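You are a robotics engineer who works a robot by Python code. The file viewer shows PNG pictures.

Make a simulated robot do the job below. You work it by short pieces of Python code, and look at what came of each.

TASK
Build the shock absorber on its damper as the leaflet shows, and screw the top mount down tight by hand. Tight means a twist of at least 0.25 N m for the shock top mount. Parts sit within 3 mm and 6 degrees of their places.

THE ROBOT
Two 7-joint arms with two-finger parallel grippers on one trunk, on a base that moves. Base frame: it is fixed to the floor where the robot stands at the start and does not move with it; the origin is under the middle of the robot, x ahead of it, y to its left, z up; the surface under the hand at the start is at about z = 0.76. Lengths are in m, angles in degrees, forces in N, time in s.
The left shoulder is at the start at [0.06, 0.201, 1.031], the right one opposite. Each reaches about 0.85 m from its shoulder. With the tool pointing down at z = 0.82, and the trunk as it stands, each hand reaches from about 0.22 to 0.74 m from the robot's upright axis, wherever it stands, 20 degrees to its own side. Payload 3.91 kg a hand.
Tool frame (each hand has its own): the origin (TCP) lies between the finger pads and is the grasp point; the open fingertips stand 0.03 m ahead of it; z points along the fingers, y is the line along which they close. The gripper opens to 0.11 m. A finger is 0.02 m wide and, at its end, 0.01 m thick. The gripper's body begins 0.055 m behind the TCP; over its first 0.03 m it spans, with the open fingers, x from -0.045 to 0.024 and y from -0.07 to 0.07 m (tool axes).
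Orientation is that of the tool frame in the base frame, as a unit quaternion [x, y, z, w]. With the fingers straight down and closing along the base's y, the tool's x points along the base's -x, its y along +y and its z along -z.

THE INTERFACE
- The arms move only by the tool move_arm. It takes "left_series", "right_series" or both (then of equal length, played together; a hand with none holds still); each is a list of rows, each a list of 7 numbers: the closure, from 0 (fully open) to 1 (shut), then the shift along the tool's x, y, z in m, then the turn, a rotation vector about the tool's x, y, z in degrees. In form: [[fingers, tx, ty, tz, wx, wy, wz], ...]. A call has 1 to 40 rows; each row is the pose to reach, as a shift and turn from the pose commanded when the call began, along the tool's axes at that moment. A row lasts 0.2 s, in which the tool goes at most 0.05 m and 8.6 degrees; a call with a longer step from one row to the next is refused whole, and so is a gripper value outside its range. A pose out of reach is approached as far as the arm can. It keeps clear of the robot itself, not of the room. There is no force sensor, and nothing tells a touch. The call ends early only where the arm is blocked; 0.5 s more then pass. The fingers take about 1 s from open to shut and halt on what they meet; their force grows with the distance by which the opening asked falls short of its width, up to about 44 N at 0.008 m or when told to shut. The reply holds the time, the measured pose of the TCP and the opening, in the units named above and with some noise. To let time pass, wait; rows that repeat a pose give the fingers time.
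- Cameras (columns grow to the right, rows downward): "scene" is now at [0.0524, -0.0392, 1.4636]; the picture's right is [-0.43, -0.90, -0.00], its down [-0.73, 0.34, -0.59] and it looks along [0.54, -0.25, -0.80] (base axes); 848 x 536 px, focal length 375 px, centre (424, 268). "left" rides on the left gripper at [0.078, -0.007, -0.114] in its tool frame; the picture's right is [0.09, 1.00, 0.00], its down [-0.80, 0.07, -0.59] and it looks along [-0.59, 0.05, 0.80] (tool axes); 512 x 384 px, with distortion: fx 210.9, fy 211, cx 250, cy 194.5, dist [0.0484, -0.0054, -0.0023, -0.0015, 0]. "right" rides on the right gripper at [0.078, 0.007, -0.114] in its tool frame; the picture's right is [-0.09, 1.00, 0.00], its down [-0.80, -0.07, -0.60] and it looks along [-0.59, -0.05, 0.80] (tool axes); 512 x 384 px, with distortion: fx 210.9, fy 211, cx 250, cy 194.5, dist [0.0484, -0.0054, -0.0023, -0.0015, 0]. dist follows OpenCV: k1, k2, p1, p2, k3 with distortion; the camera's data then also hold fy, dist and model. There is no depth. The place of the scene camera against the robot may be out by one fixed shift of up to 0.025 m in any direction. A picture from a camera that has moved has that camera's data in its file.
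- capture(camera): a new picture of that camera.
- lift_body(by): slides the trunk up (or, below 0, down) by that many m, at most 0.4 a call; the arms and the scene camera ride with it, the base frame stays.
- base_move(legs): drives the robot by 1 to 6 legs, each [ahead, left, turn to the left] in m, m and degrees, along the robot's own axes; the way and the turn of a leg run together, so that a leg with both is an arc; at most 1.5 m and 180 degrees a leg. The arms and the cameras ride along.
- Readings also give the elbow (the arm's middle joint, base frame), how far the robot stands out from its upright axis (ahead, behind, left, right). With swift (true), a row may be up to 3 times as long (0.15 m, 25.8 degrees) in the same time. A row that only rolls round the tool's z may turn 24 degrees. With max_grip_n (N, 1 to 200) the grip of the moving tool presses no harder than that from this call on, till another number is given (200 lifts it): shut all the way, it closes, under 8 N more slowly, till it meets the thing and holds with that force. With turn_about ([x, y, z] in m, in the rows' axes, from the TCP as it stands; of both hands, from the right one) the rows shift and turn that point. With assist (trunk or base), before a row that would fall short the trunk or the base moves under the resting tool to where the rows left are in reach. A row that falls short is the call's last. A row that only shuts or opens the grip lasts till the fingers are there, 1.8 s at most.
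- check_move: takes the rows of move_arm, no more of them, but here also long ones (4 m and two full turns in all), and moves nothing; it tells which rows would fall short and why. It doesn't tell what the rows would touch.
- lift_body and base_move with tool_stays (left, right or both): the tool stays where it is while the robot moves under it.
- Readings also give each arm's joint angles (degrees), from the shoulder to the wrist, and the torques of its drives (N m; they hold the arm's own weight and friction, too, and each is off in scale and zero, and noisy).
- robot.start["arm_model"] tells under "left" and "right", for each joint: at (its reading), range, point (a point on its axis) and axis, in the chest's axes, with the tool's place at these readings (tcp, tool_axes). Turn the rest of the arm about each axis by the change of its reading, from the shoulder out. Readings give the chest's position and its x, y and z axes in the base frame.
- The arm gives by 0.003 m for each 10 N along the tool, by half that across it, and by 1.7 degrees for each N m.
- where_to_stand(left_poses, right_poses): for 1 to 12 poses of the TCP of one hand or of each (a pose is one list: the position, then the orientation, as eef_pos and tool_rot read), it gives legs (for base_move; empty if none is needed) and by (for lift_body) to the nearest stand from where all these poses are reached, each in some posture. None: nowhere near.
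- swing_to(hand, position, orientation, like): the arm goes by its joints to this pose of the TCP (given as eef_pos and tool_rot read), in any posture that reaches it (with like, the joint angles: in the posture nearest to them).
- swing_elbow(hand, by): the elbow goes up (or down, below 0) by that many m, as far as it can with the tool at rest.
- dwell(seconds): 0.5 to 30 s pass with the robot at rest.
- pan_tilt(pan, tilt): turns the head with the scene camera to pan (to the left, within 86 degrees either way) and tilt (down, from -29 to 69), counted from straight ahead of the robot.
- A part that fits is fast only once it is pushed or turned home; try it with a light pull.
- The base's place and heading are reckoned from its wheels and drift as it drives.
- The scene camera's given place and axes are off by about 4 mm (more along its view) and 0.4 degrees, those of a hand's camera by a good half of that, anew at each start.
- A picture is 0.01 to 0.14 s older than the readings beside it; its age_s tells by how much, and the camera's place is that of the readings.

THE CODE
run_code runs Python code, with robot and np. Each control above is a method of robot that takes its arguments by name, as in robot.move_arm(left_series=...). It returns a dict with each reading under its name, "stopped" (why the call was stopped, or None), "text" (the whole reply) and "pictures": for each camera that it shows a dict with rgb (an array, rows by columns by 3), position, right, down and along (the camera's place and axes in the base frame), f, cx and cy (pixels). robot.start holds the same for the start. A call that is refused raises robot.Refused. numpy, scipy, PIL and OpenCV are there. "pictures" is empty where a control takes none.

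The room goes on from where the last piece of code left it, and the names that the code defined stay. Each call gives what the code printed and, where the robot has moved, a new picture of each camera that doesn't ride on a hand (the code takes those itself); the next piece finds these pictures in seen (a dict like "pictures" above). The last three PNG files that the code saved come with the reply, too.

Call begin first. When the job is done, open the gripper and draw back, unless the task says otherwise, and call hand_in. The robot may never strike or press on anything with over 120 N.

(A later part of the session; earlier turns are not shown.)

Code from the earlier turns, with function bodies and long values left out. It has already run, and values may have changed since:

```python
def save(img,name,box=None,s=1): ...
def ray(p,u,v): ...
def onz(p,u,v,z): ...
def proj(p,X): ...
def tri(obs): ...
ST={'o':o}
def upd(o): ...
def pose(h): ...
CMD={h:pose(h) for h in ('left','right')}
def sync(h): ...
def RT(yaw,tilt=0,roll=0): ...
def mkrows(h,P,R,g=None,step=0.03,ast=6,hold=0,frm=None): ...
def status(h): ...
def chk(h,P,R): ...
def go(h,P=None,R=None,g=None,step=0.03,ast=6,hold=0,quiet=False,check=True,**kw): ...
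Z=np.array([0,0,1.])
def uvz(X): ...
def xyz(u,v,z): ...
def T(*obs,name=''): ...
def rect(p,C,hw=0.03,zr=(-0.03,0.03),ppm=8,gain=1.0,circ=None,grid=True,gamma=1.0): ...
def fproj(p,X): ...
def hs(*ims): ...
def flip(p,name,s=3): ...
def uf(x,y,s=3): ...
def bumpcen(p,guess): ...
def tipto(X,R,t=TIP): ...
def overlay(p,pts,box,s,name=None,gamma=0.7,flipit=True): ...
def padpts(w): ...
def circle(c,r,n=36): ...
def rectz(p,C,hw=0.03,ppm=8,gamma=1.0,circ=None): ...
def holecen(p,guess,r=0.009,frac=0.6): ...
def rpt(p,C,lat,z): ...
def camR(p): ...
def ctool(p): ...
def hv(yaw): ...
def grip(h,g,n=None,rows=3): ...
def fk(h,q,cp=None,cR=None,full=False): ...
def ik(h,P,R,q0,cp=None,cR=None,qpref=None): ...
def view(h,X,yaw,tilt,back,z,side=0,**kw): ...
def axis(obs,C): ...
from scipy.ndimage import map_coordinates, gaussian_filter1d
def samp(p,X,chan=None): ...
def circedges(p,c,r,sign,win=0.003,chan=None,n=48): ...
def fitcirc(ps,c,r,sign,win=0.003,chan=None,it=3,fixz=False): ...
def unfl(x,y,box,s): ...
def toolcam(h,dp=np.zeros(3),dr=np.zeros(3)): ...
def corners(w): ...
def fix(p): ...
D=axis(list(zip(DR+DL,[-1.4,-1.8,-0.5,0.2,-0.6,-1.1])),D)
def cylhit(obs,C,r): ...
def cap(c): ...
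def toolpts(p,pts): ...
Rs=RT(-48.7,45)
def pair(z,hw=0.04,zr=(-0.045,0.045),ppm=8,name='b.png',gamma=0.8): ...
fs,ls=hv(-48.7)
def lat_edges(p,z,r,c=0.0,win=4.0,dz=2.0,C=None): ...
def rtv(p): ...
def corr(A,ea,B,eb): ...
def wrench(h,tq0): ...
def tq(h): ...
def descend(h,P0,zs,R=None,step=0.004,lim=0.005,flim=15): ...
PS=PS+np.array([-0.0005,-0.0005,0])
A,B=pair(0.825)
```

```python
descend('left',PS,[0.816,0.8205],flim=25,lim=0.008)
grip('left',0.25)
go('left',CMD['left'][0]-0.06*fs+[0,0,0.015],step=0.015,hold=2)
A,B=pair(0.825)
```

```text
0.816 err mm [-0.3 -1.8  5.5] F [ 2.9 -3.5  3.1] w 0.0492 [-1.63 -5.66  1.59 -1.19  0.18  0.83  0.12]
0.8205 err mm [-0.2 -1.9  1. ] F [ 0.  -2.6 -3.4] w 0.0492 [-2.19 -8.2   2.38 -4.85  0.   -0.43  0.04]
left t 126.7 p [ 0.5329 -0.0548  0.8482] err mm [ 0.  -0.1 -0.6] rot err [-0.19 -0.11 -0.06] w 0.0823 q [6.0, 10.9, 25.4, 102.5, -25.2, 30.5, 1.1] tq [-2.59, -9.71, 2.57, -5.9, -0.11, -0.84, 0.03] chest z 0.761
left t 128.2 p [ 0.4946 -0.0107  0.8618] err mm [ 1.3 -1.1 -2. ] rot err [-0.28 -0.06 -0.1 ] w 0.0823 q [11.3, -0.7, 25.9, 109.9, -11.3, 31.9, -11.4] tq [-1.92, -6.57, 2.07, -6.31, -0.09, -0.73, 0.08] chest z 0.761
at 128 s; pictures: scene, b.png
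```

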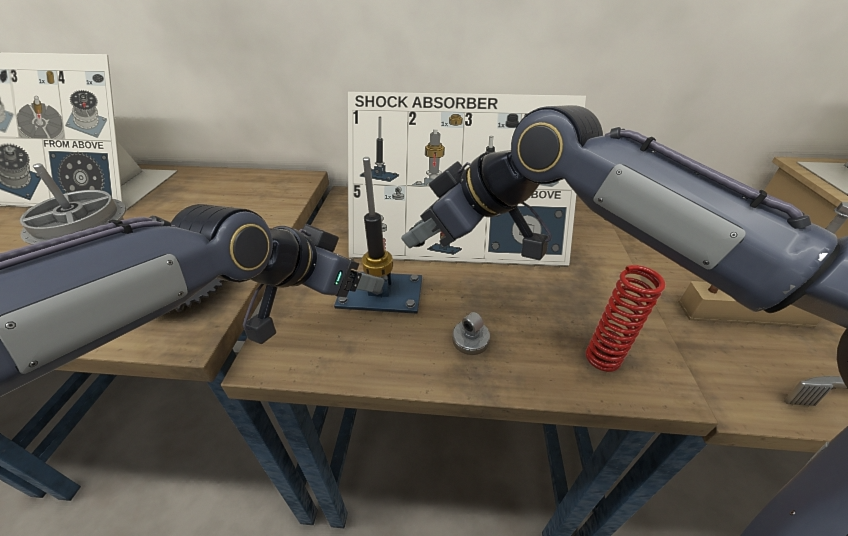

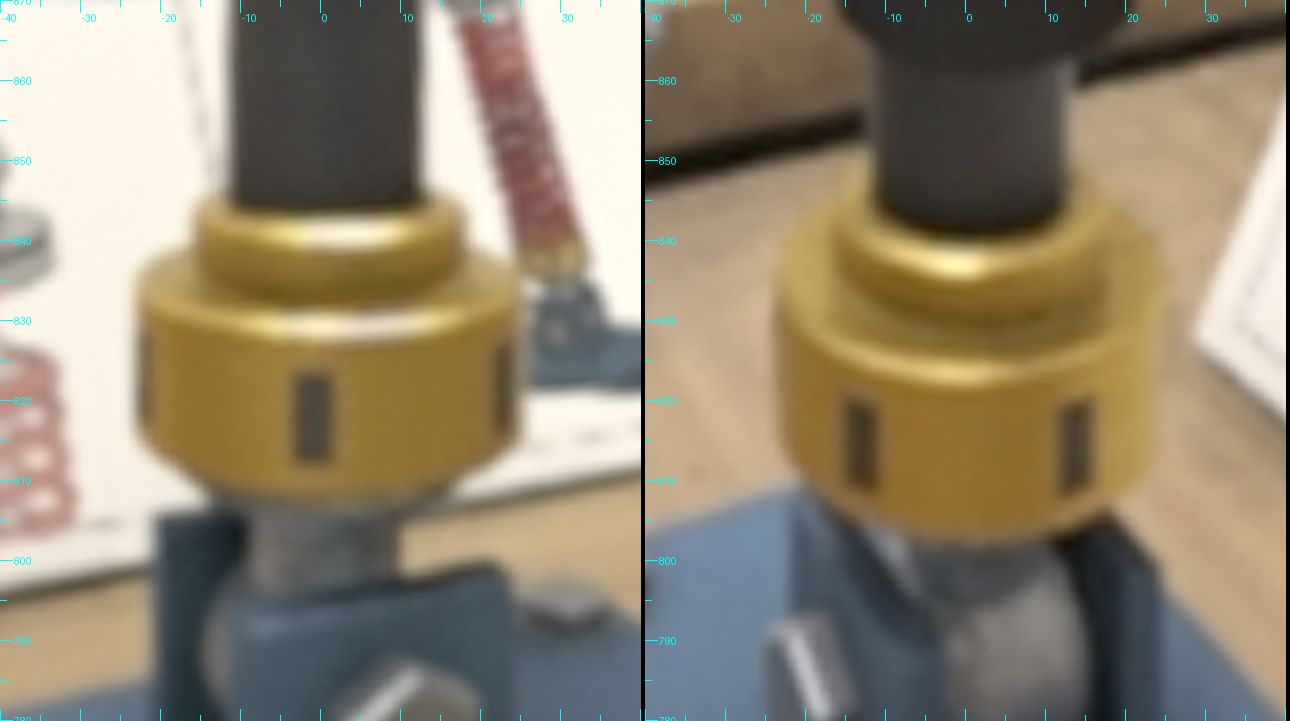

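```python
go('left',CMD['left'][0]-0.045*fs,g=0.4)
view('left',D,-48,55,0.105,1.01)
Rb=RT(42,40)
view('right',D,42,40,0.06,1.03)
PB=tipto(D,Rb)
go('right',PB+[0,0,1.02],Rb,step=0.015,hold=3)
A,B=pair(1.012,hw=0.03,zr=(-0.03,0.035),ppm=11)
```

```text
left t 129.6 p [0.4622 0.0226 0.8632] err mm [-1.4 -1.6 -0.6] rot err [-0.31 -0.17  0.15] w 0.0664 q [11.2, -9.6, 21.7, 116.0, -0.9, 33.3, -21.6] tq [-0.77, -4.23, 1.73, -6.47, -0.03, -0.75, 0.07] chest z 0.761
left t 131.4 p [0.4584 0.0258 1.0345] err mm [-0.7 -0.9 -0.9] rot err [ 0.21 -0.13 -0.04] w 0.0664 q [10.7, -14.6, 26.0, 93.0, 1.3, 51.6, -17.9] tq [-0.66, -4.12, 1.23, -6.09, 0.25, -1.03, -0.02] chest z 0.7607
right t 133.1 p [ 0.4901 -0.111   1.06  ] err mm [1.4 2.3 0.6] rot err [0.19 0.1  0.23] w 0.0244 q [-16.7, 39.7, 56.6, 37.3, -37.1, 90.1, -17.8] tq [-4.23, -12.41, 2.06, -3.77, 0.16, -0.75, 0.09] chest z 0.7607
right t 134.8 p [ 0.5338 -0.0718  1.0508] err mm [0.5 1.3 1.4] rot err [0.19 0.1  0.23] w 0.0244 q [-28.3, 49.1, 51.9, 22.0, -41.7, 92.2, -20.4] tq [-4.3, -14.44, 1.47, -3.09, 0.26, -0.65, 0.08] chest z 0.7607
at 135 s; pictures: scene, b.png
```

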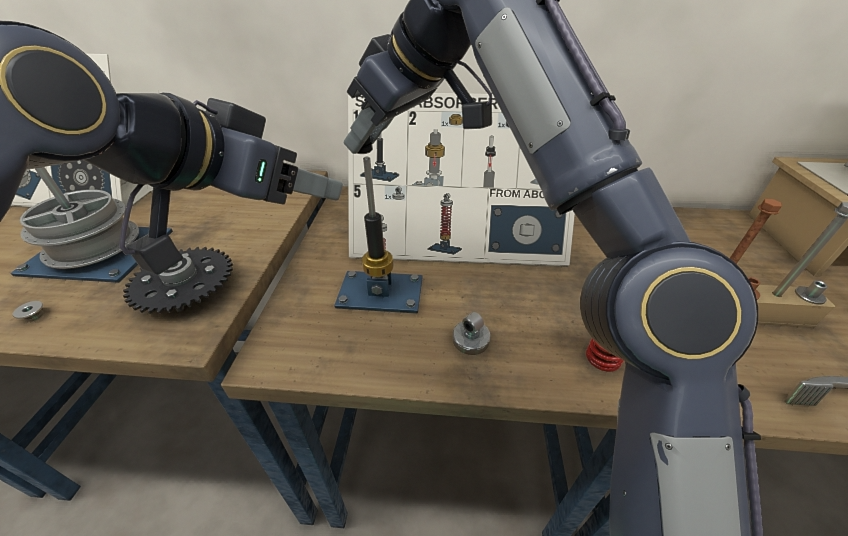

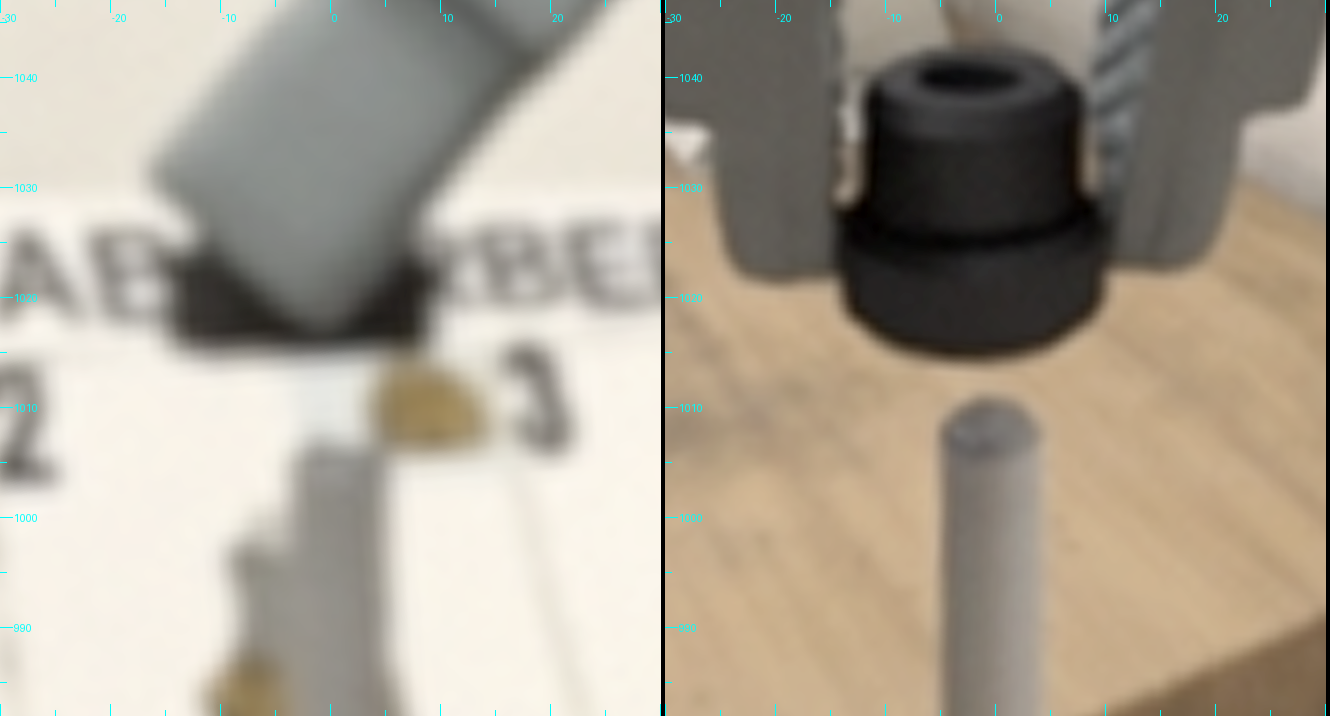

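```python
PB=PB+corr(A,-3.6,B,-1.7)
go('right',PB+[0,0,1.03],Rb)
o=upd(robot.lift_body(by=0.10,tool_stays='both')); print(o['stopped']); status('left'); status('right')
sync('left');sync('right')
go('right',PB+[0,0,1.017],Rb,step=0.005,hold=3)
A,B=pair(1.012,hw=0.03,zr=(-0.03,0.035),ppm=11)
def mb(A,B,zb,zr=0.998):
    out=[]
    for p in (A,B):
        a=lat_edges(p,zb,12,win=4,dz=0.7);b=lat_edges(p,zr,4.5,win=3); print(a,b); out.append(a[0]-b[0])
    return out
print(mb(A,B,1.0155))
```

```text
right t 136.2 p [ 0.5312 -0.0744  1.0605] err mm [-0.5  2.2  1.1] rot err [0.19 0.1  0.23] w 0.0244 q [-31.4, 50.3, 50.8, 15.6, -42.6, 95.6, -22.4] tq [-4.0, -14.2, 0.65, -3.11, 0.31, -0.71, 0.06] chest z 0.7607
None
left t 138.3 p [0.4577 0.0263 1.0333] err mm [-1.4 -0.4 -2.1] rot err [ 0.06 -0.23 -0.1 ] w 0.0664 q [9.9, -16.4, 20.3, 112.3, 7.6, 34.3, -27.1] tq [-0.52, -3.22, 1.47, -6.86, 0.2, -0.77, 0.06] chest z 0.8603
right t 138.3 p [ 0.53   -0.0755  1.0588] err mm [-1.7  1.1 -0.6] rot err [0.19 0.1  0.23] w 0.0244 q [-10.3, 44.5, 57.5, 55.0, -39.7, 72.7, -13.1] tq [-4.73, -13.64, 3.47, -4.64, 0.14, -0.58, 0.07] chest z 0.8603
right t 139.6 p [ 0.535  -0.0763  1.0477] err mm [3.3 0.3 1.3] rot err [0.19 0.1  0.23] w 0.0244 q [-9.1, 44.6, 57.3, 57.0, -39.6, 70.8, -13.1] tq [-4.5, -14.2, 3.6, -4.74, 0.14, -0.67, 0.09] chest z 0.8603
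(np.float64(-0.15), np.float64(22.9)) (np.float64(0.25), np.float64(8.5))
(np.float64(1.8), np.float64(23.6)) (np.float64(0.1), np.float64(9.2))
[np.float64(-0.4), np.float64(1.7)]
at 140 s; pictures: scene, b.png
```

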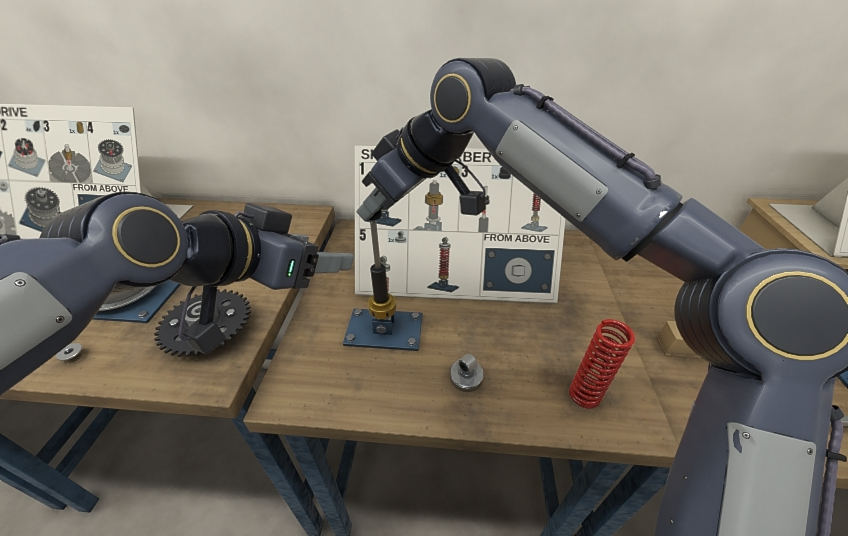

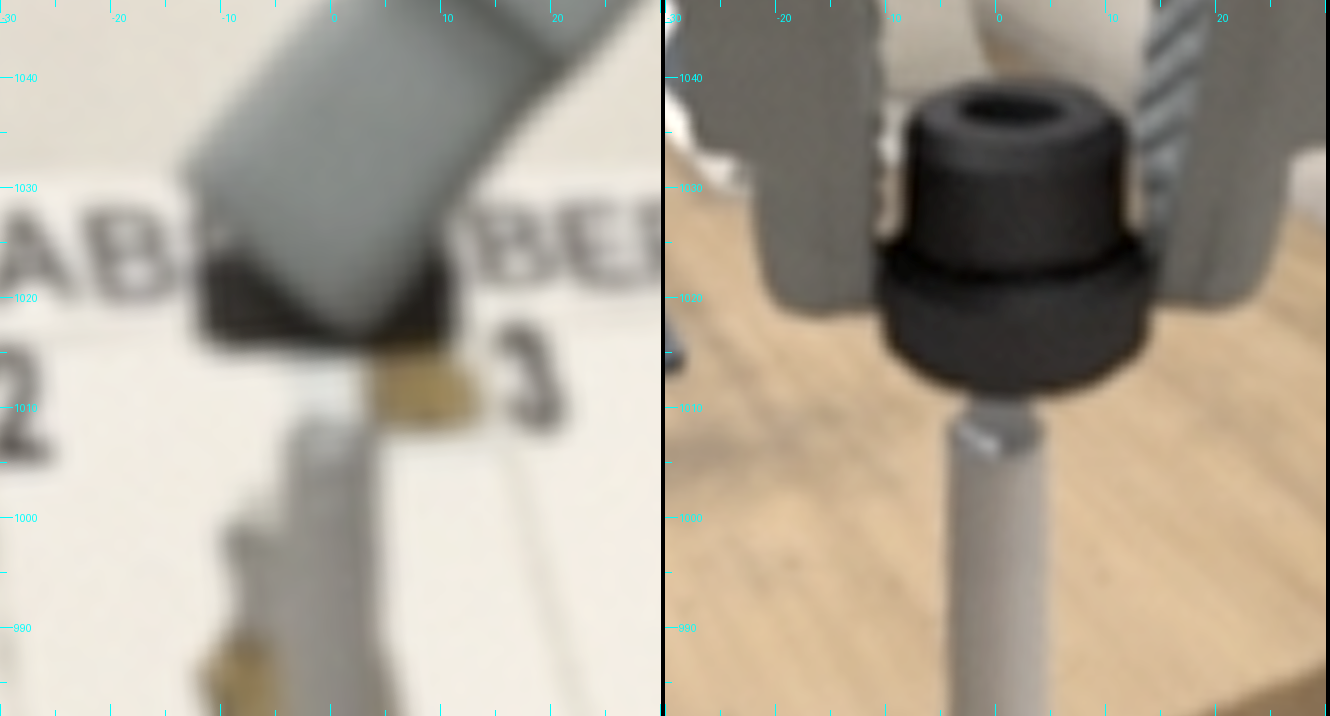

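```python
PB=PB+corr(A,-0.4,B,1.7)
go('right',PB+[0,0,1.0135],Rb,step=0.002,hold=3)
A,B=pair(1.012,hw=0.03,zr=(-0.03,0.035),ppm=11)
print(mb(A,B,1.0145))
```

```text
right t 140.7 p [ 0.5316 -0.0749  1.0434] err mm [1.4 0.7 0.5] rot err [0.19 0.1  0.23] w 0.0244 q [-8.5, 44.3, 57.3, 58.4, -39.5, 70.0, -12.8] tq [-4.57, -13.8, 3.65, -4.93, 0.13, -0.63, 0.08] chest z 0.8603
(np.float64(0.4), np.float64(24.0)) (np.float64(0.35), np.float64(8.3))
(np.float64(-0.15), np.float64(24.9)) (np.float64(-0.35), np.float64(8.9))
[np.float64(0.050000000000000044), np.float64(0.19999999999999998)]
at 141 s; pictures: scene, b.png
```

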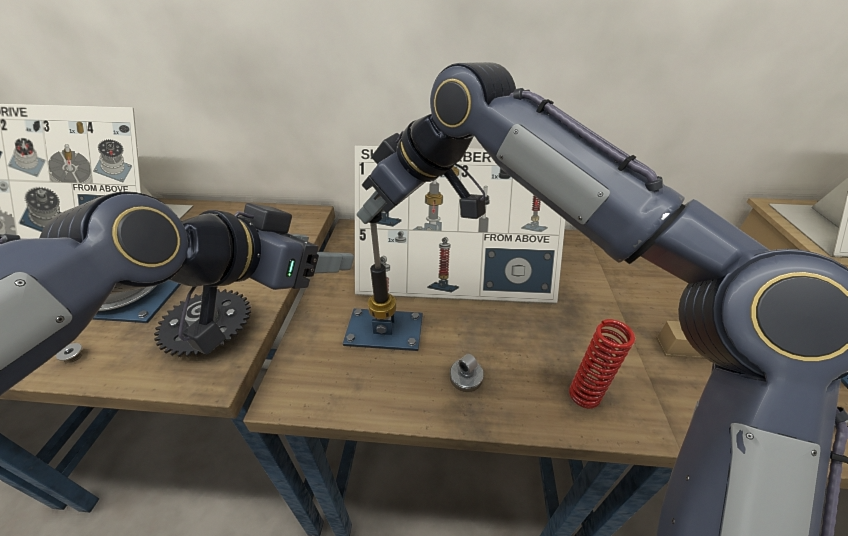

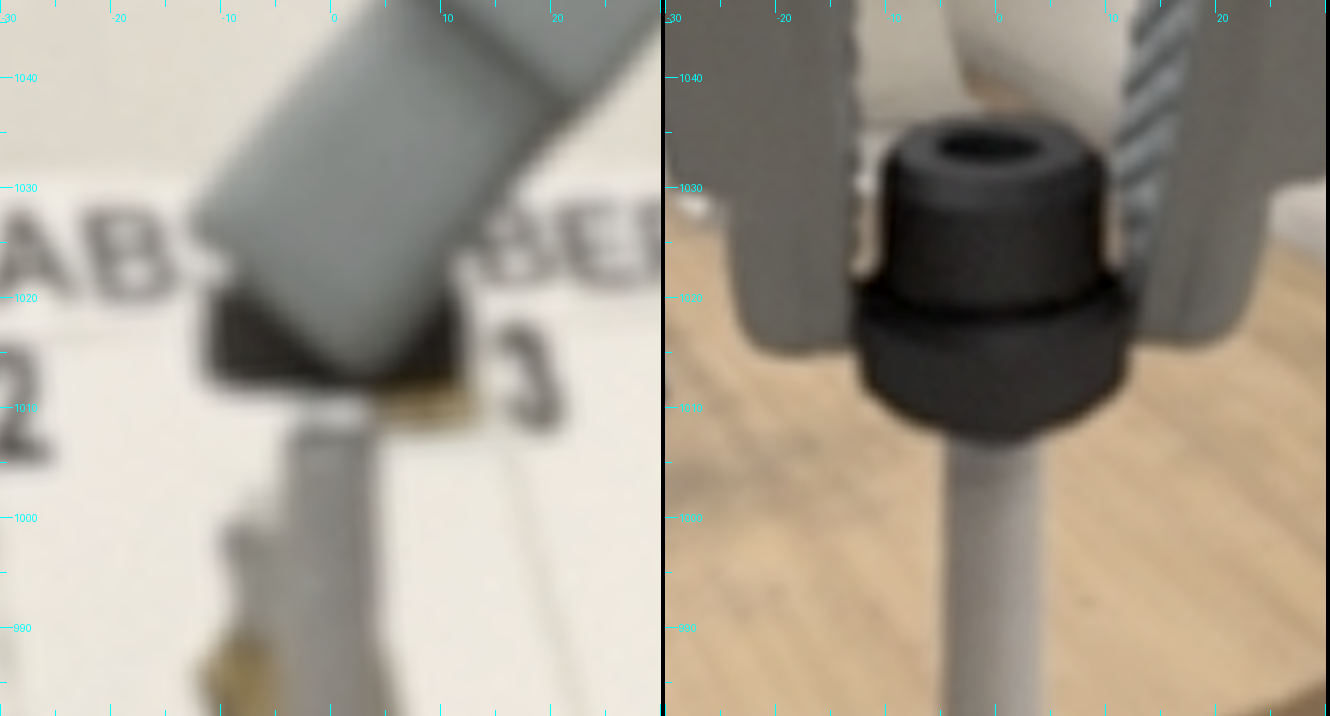

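```python
PB=PB+corr(A,0.2,B,0.1)
descend('right',PB,[1.010,1.007,1.004,1.000,0.995,0.988,0.98],step=0.002,lim=0.0045,flim=12)
A,B=pair(0.995,hw=0.03,zr=(-0.03,0.035),ppm=11)
```

```text
1.01 err mm [ 2.2 -0.1  1.3] F [-0.2  0.   0.3] w 0.0244 [ -4.14 -13.61   3.64  -4.83   0.19  -0.65   0.05]
1.007 err mm [1.7 0.5 0.4] F [-2.3 -2.7  1.9] w 0.0244 [ -5.41 -12.16   3.58  -4.27   0.28  -0.89   0.16]
1.004 err mm [1.6 1.  1.3] F [-1.3 -3.1  1.9] w 0.0244 [ -5.92 -12.23   3.92  -3.98   0.39  -0.76   0.17]
1.0 err mm [1.4 1.6 1. ] F [ 2.8 -1.4  2.1] w 0.0244 [ -4.99 -12.87   4.07  -3.43   0.66  -0.09   0.1 ]
0.995 err mm [2.3 1.2 1. ] F [ 1.7 -3.   2.1] w 0.0244 [ -5.62 -12.72   4.3   -2.78   0.76  -0.43   0.16]
0.988 err mm [1.8 1.  1.9] F [-1.2 -3.6  3. ] w 0.0244 [ -5.36 -11.78   3.91  -3.12   0.54  -0.75   0.09]
0.98 err mm [2.1 0.3 2. ] F [-1.9 -3.1  2.2] w 0.0244 [ -5.11 -12.08   3.97  -3.71   0.42  -0.91   0.12]
at 148 s; pictures: scene, b.png
```

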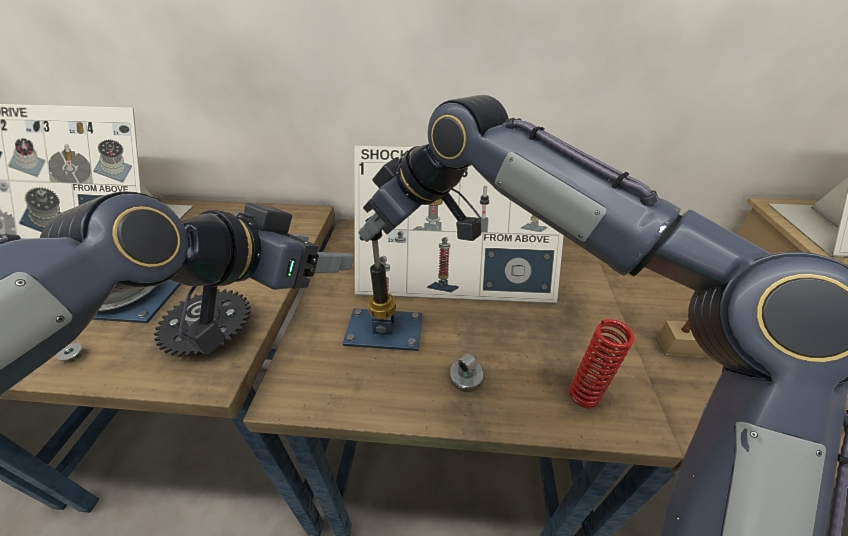

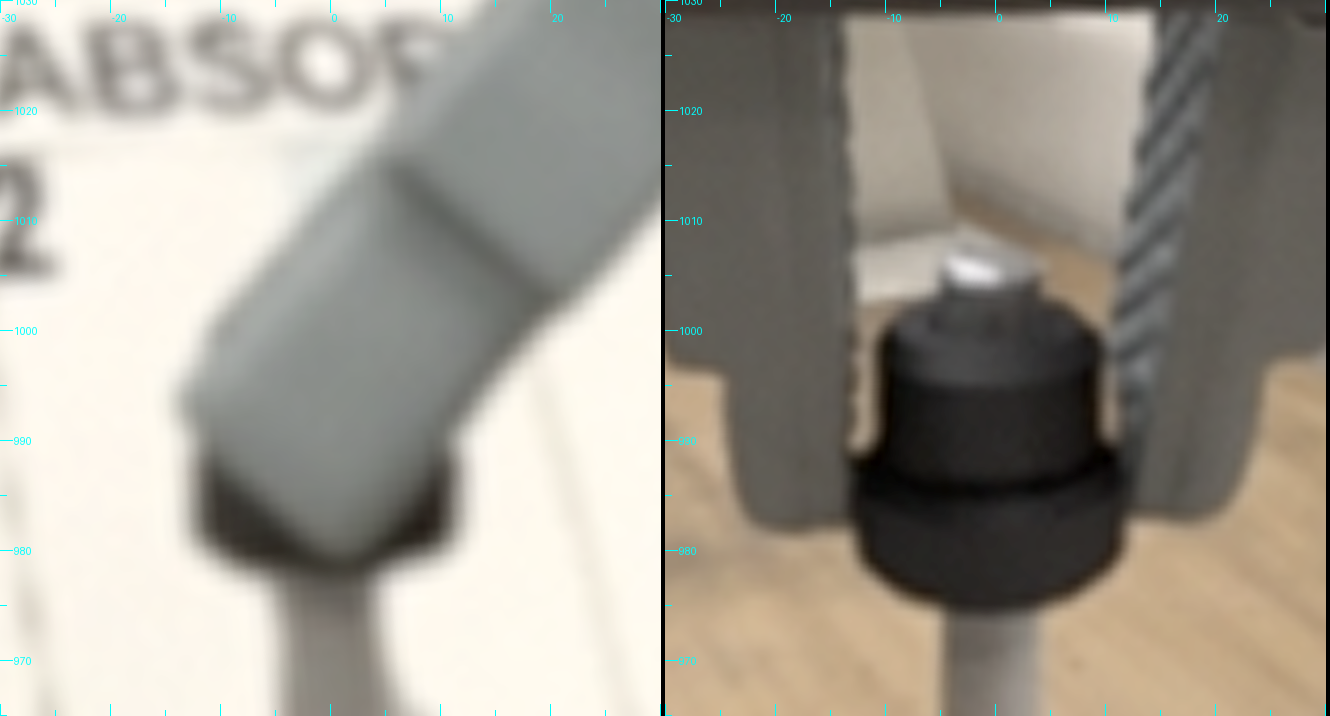

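```python
PB=PB+np.array([0,-0.0006,0])
view('left',D,-48,48,0.11,0.925)
descend('right',PB,[0.968,0.955,0.942,0.93,0.924,0.921,0.919,0.917,0.915,0.913],step=0.004,lim=0.0045,flim=12)
A,B=pair(0.925,hw=0.03,zr=(-0.03,0.035),ppm=11)
```

```text
left t 148.6 p [0.4565 0.0278 0.9534] err mm [-1.4 -0.2  0.9] rot err [-0.2   0.11  0.39] w 0.0664 q [12.2, -11.8, 20.9, 120.4, 3.4, 28.2, -25.6] tq [-0.25, -4.81, 1.72, -6.43, -0.02, -0.7, 0.07] chest z 0.8603
0.968 err mm [1.6 1.8 0.1] F [ 1.3  1.8 -1.1] w 0.0244 [ -4.83 -13.46   4.18  -4.07   0.3   -0.81   0.15]
0.955 err mm [2.5 1.2 1.4] F [ 1.6  2.2 -1.1] w 0.0244 [ -4.69 -13.38   4.25  -4.2    0.24  -0.7    0.14]
0.942 err mm [2.2 1.5 1.9] F [ 1.3  2.4 -1.6] w 0.0244 [ -4.6  -13.53   4.43  -4.53   0.19  -0.77   0.09]
0.93 err mm [1.3 1.6 0.8] F [ 1.6  2.5 -1.7] w 0.0244 [ -4.69 -13.76   4.18  -4.27   0.21  -0.77   0.12]
0.924 err mm [ 1.2 -0.1  0.7] F [ 0.5  2.  -0.6] w 0.0244 [ -4.65 -13.02   4.16  -4.21   0.12  -0.79   0.14]
0.921 err mm [3.6 1.3 1.6] F [ 1.   0.5 -0.2] w 0.0244 [ -5.27 -12.37   4.78  -3.91   0.41  -0.76   0.07]
0.919 err mm [2.1 1.6 2.5] F [-0.   1.9  0.8] w 0.0244 [ -4.63 -12.1    3.81  -4.39   0.03  -0.6    0.04]
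0.917 err mm [2.1 1.5 4.5] F [0.7 2.2 3.5] w 0.0244 [ -3.79 -11.27   2.81  -2.7    0.    -0.24   0.08]
0.915 err mm [2.  1.4 6.4] F [0.6 1.9 8.9] w 0.0244 [-3.01 -8.67  1.34 -1.23 -0.05  0.44  0.06]
halt
at 156 s; pictures: scene, b.png
```

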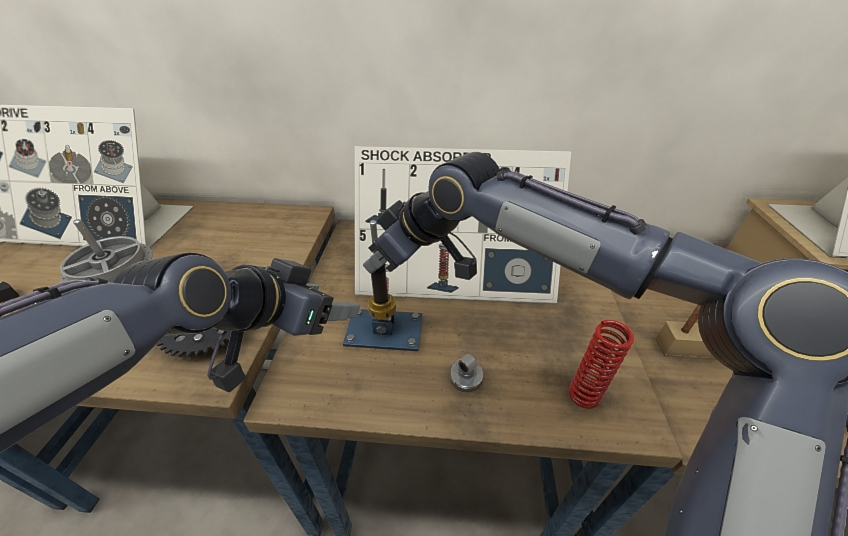

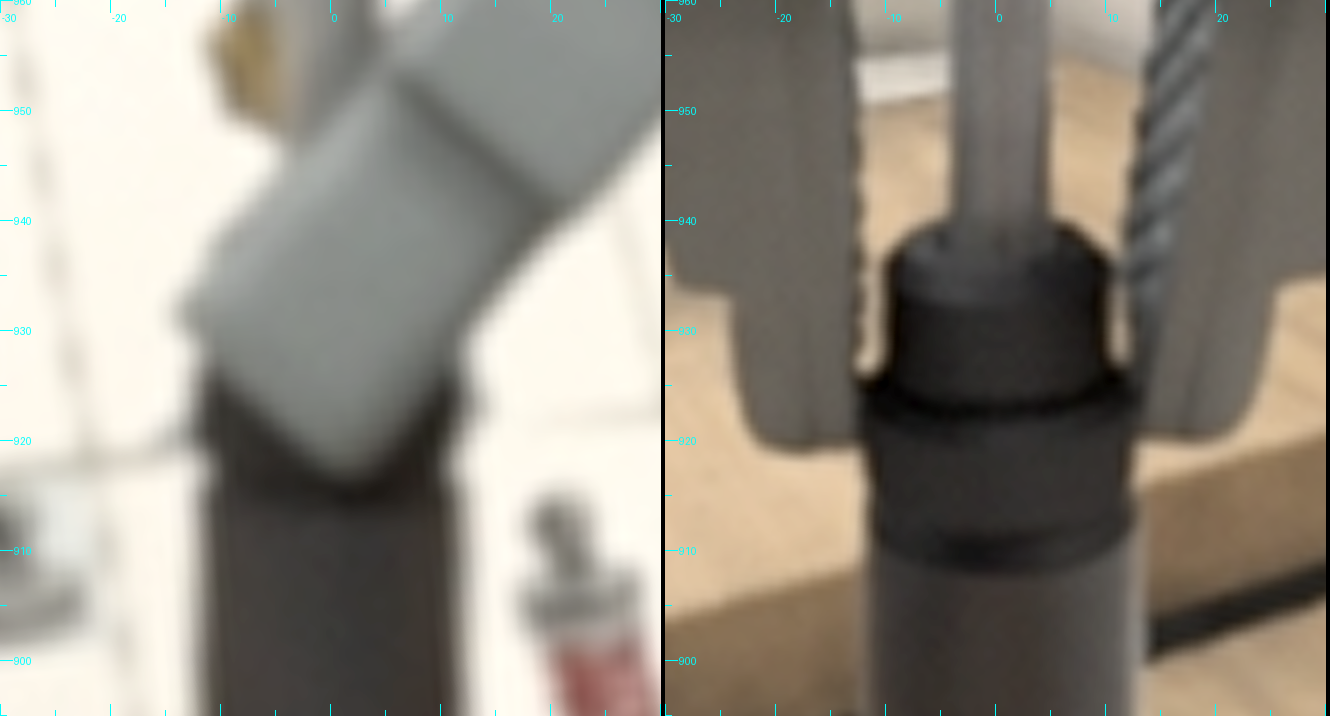

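```python
go('right',PB+[0,0,0.9195],Rb,hold=1)
grip('right',0.45)
fb,lb=hv(42)
go('right',CMD['right'][0]-0.07*fb+[0,0,0.02],step=0.015,hold=2)
A,B=pair(0.925,hw=0.03,zr=(-0.03,0.035),ppm=11)
SP=np.array([0.313,-0.345,0])
go('right',tipto(xyz(0.45,-0.05,1.0),RT(35,35)),RT(35,35),g=0.0)
PR=[view('right',SP,35,25,0.01,0.97),view('right',SP,-15,25,0.01,0.97),view('right',SP,30,40,0.055,0.93)]
save(hs(*[rect(p,SP+0.84*Z,hw=0.04,zr=(-0.11,0.1),ppm=5) for p in PR]),'a.png')
```

```text
right t 156.2 p [ 0.5324 -0.0745  0.9508] err mm [2.1 1.5 1.9] rot err [ 0.2  -0.13  0.06] w 0.0244 q [-1.2, 45.9, 55.5, 74.9, -42.2, 54.7, -9.8] tq [-4.41, -11.36, 3.23, -4.24, -0.08, -0.48, 0.01] chest z 0.8598
right t 157.6 p [ 0.533  -0.0737  0.9492] err mm [2.7 2.3 0.3] rot err [0.23 0.11 0.13] w 0.0602 q [-1.3, 46.1, 55.4, 74.7, -42.2, 54.7, -9.8] tq [-4.56, -13.96, 4.51, -4.59, 0.09, -0.67, 0.08] chest z 0.8607
right t 159.1 p [ 0.4817 -0.1211  0.9701] err mm [3.4 1.8 1.2] rot err [ 0.07 -0.07  0.04] w 0.0602 q [10.6, 36.6, 61.3, 83.8, -35.4, 55.2, -13.9] tq [-4.37, -11.62, 4.06, -5.21, 0.06, -0.58, 0.07] chest z 0.8607
right t 160.5 p [ 0.3938 -0.2219  1.032 ] err mm [ 3.4 -0.4  1.7] rot err [ 0.1  -0.24  0.14] w 0.1099 q [34.2, 18.7, 72.7, 85.5, -20.9, 68.1, -22.3] tq [-2.67, -8.72, 3.16, -6.01, 0.23, -0.48, 0.07] chest z 0.86
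right t 162.2 p [ 0.3024 -0.3511  0.9984] err mm [ 0.6  1.7 -3. ] rot err [-0.19 -0.28  0.13] w 0.1099 q [79.3, 7.8, 88.9, 88.2, -8.6, 78.1, -50.5] tq [-2.02, -6.92, 2.28, -5.98, 0.25, -0.18, 0.16] chest z 0.8604
right t 164.5 p [ 0.3032 -0.3397  1.0013] err mm [ 3.4  1.8 -0.1] rot err [ 0.09 -0.06 -0.28] w 0.1099 q [104.3, 8.3, 126.8, 97.3, -31.9, 71.5, 16.1] tq [-1.45, -2.85, 2.11, -6.39, -0.06, -0.37, 0.03] chest z 0.8595
right t 166.6 p [ 0.2573 -0.3773  0.9595] err mm [2.  1.  0.1] rot err [ 0.07 -0.19  0.1 ] w 0.1099 q [94.9, 42.8, 121.6, 102.9, -35.3, 74.0, -29.4] tq [-0.9, -10.63, 4.27, -3.99, 0.32, -0.65, 0.14] chest z 0.8595
at 167 s; pictures: scene, b.png, a.png
```

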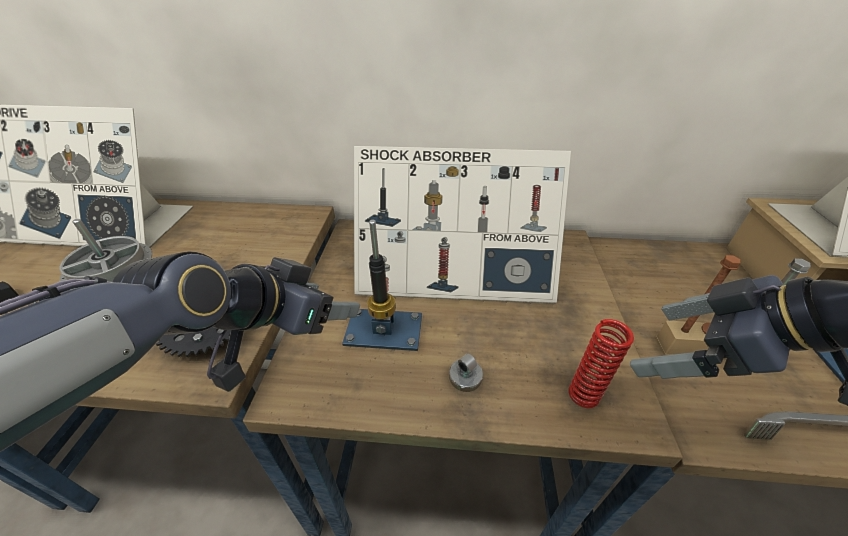

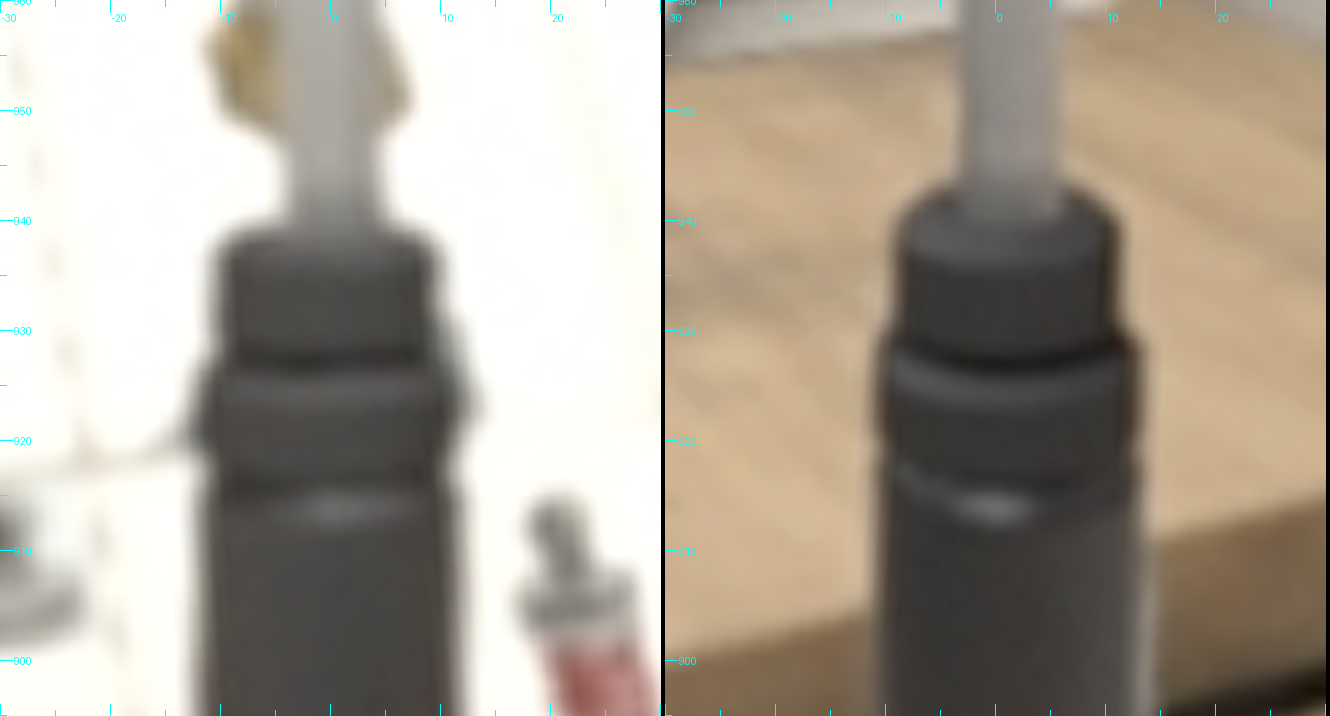

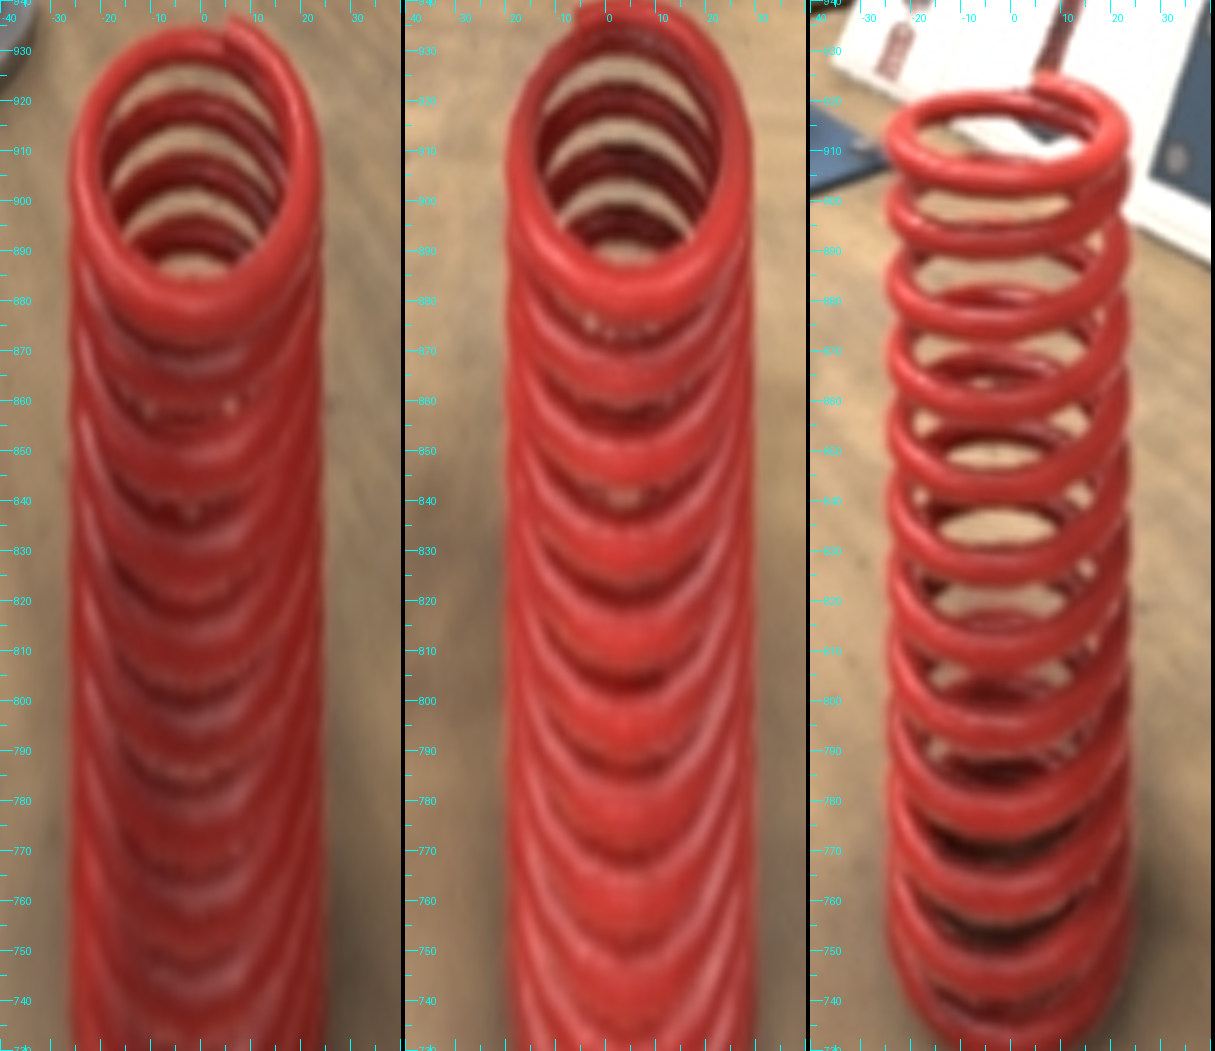

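```python
SP=axis(list(zip(PR,[-0.8,4.8,-0.3])),SP); print(SP,uvz(SP))
print('elbow',uvz(ST['o']['right_elbow']))
o=upd(robot.swing_elbow(hand='right',by=0.2)); status('right'); print('elbow',uvz(ST['o']['right_elbow']))
sync('right')
```

```text
res [ 0.0751  0.0052 -0.0784]
[ 0.307  -0.3478  0.    ] [ 0.4156 -0.206   0.    ]
elbow [ 0.0276 -0.4718  1.0119]
right t 168.0 p [ 0.2574 -0.377   0.9595] err mm [2.1 1.3 0.1] rot err [-0.16  0.01 -0.08] w 0.1099 q [129.2, 16.0, 124.6, 103.0, 1.9, 64.0, -63.3] tq [-1.28, -3.06, 2.76, -5.74, 0.61, -0.28, 0.07] chest z 0.8599
elbow [-0.0121 -0.3452  1.1393]
at 168 s; pictures: scene
```

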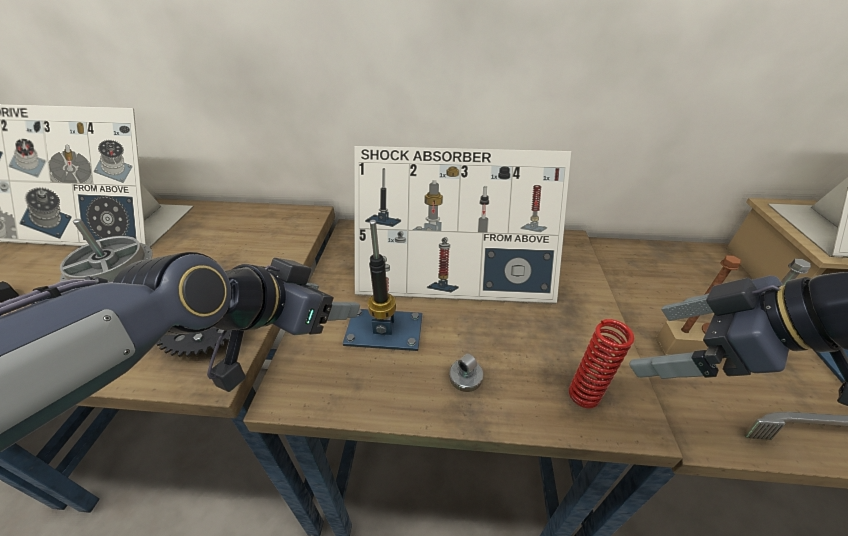

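```python
o=upd(robot.swing_elbow(hand='right',by=-0.06)); sync('right')
Rp=RT(30,50); fp,lp=hv(30)
go('right',tipto(SP-0.055*fp+0.86*Z,Rp),Rp,g=0.15); print('elbow',uvz(ST['o']['right_elbow']))
go('right',tipto(SP+0.003*fp+0.86*Z,Rp),Rp,step=0.012,hold=2)
G5=cap('right')
overlay(G5,np.vstack([toolpts(G5,padpts(ST['o']['right_gripper_width'])),circle(SP+0.86*Z,0.0245),circle(SP+0.76*Z,0.0245)]),(140,0,370,220),5,'a.png')
```

```text
right t 170.3 p [ 0.2457 -0.385   0.8861] err mm [ 0.7 -1.5 -0.8] rot err [-0.1   0.13  0.03] w 0.095 q [108.3, 43.5, 111.5, 114.3, -23.3, 53.8, -50.4] tq [-0.63, -9.52, 4.42, -3.76, 0.44, -0.6, 0.05] chest z 0.8587
elbow [-0.0283 -0.4617  1.0149]
right t 171.8 p [ 0.2946 -0.3535  0.8867] err mm [-0.6  1.  -0.2] rot err [0.1  0.19 0.12] w 0.0939 q [96.9, 37.9, 104.7, 114.4, -22.9, 46.0, -45.4] tq [-0.69, -8.91, 4.78, -3.63, 0.42, -0.6, 0.08] chest z 0.8587
at 172 s; pictures: scene, a.png
```

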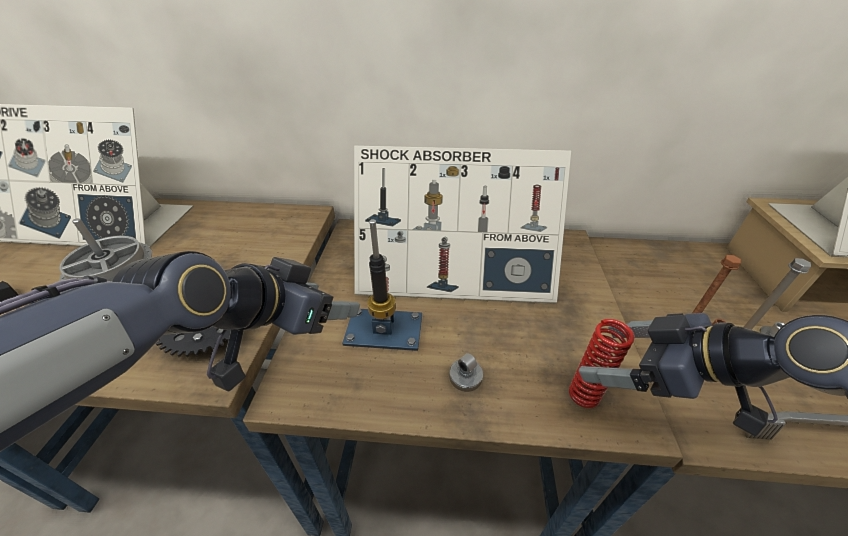

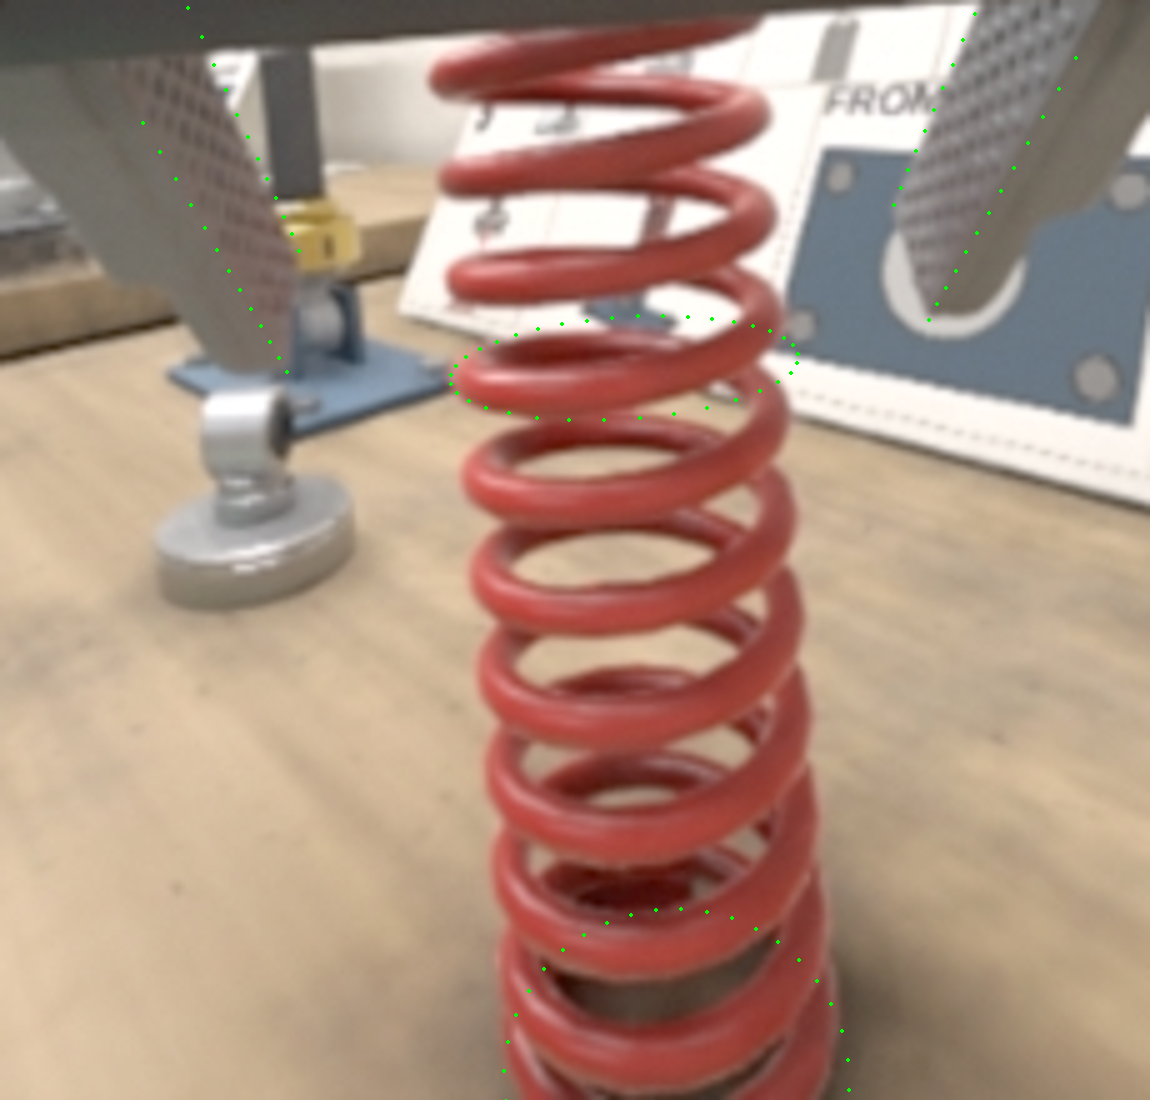

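```python
go('right',CMD['right'][0]-0.0015*lp+0.002*fp,hold=1)
grip('right',0.5)
grip('right',1,30)
G6=cap('right')
go('right',CMD['right'][0]+[0,0,0.04],step=0.01,hold=1)
G7=cap('right')
save(hs(overlay(G6,[],(180,0,330,220),4),overlay(G7,[],(180,0,330,220),4)),'a.png')
```

```text
right t 172.3 p [ 0.2987 -0.3538  0.8864] err mm [ 1.   1.  -0.5] rot err [0.17 0.15 0.29] w 0.0939 q [96.1, 37.9, 104.0, 114.2, -23.0, 45.7, -45.3] tq [-1.28, -8.94, 4.43, -4.16, 0.37, -0.64, 0.05] chest z 0.8587
right t 174.5 p [ 0.2983 -0.3536  0.8878] err mm [0.6 1.2 0.9] rot err [ 0.26 -0.19  0.28] w 0.0551 q [96.3, 38.1, 104.1, 114.3, -23.0, 45.6, -45.5] tq [-1.22, -9.62, 4.48, -3.97, 0.4, -0.54, 0.08] chest z 0.8587
right t 175.7 p [ 0.2984 -0.3537  0.8873] err mm [0.7 1.1 0.4] rot err [-0.3  -0.08  0.29] w 0.0484 q [96.3, 37.7, 104.1, 114.3, -23.2, 45.6, -45.5] tq [-1.35, -8.87, 4.85, -3.97, 0.7, -0.58, 0.17] chest z 0.8587
right t 176.9 p [ 0.2974 -0.3557  0.9281] err mm [-0.3 -0.9  1.2] rot err [-0.12  0.24  0.29] w 0.0484 q [97.6, 35.6, 109.7, 109.7, -20.5, 51.4, -43.5] tq [-1.26, -8.45, 5.63, -5.8, 0.84, -0.97, 0.05] chest z 0.8587
at 177 s; pictures: scene, a.png
```

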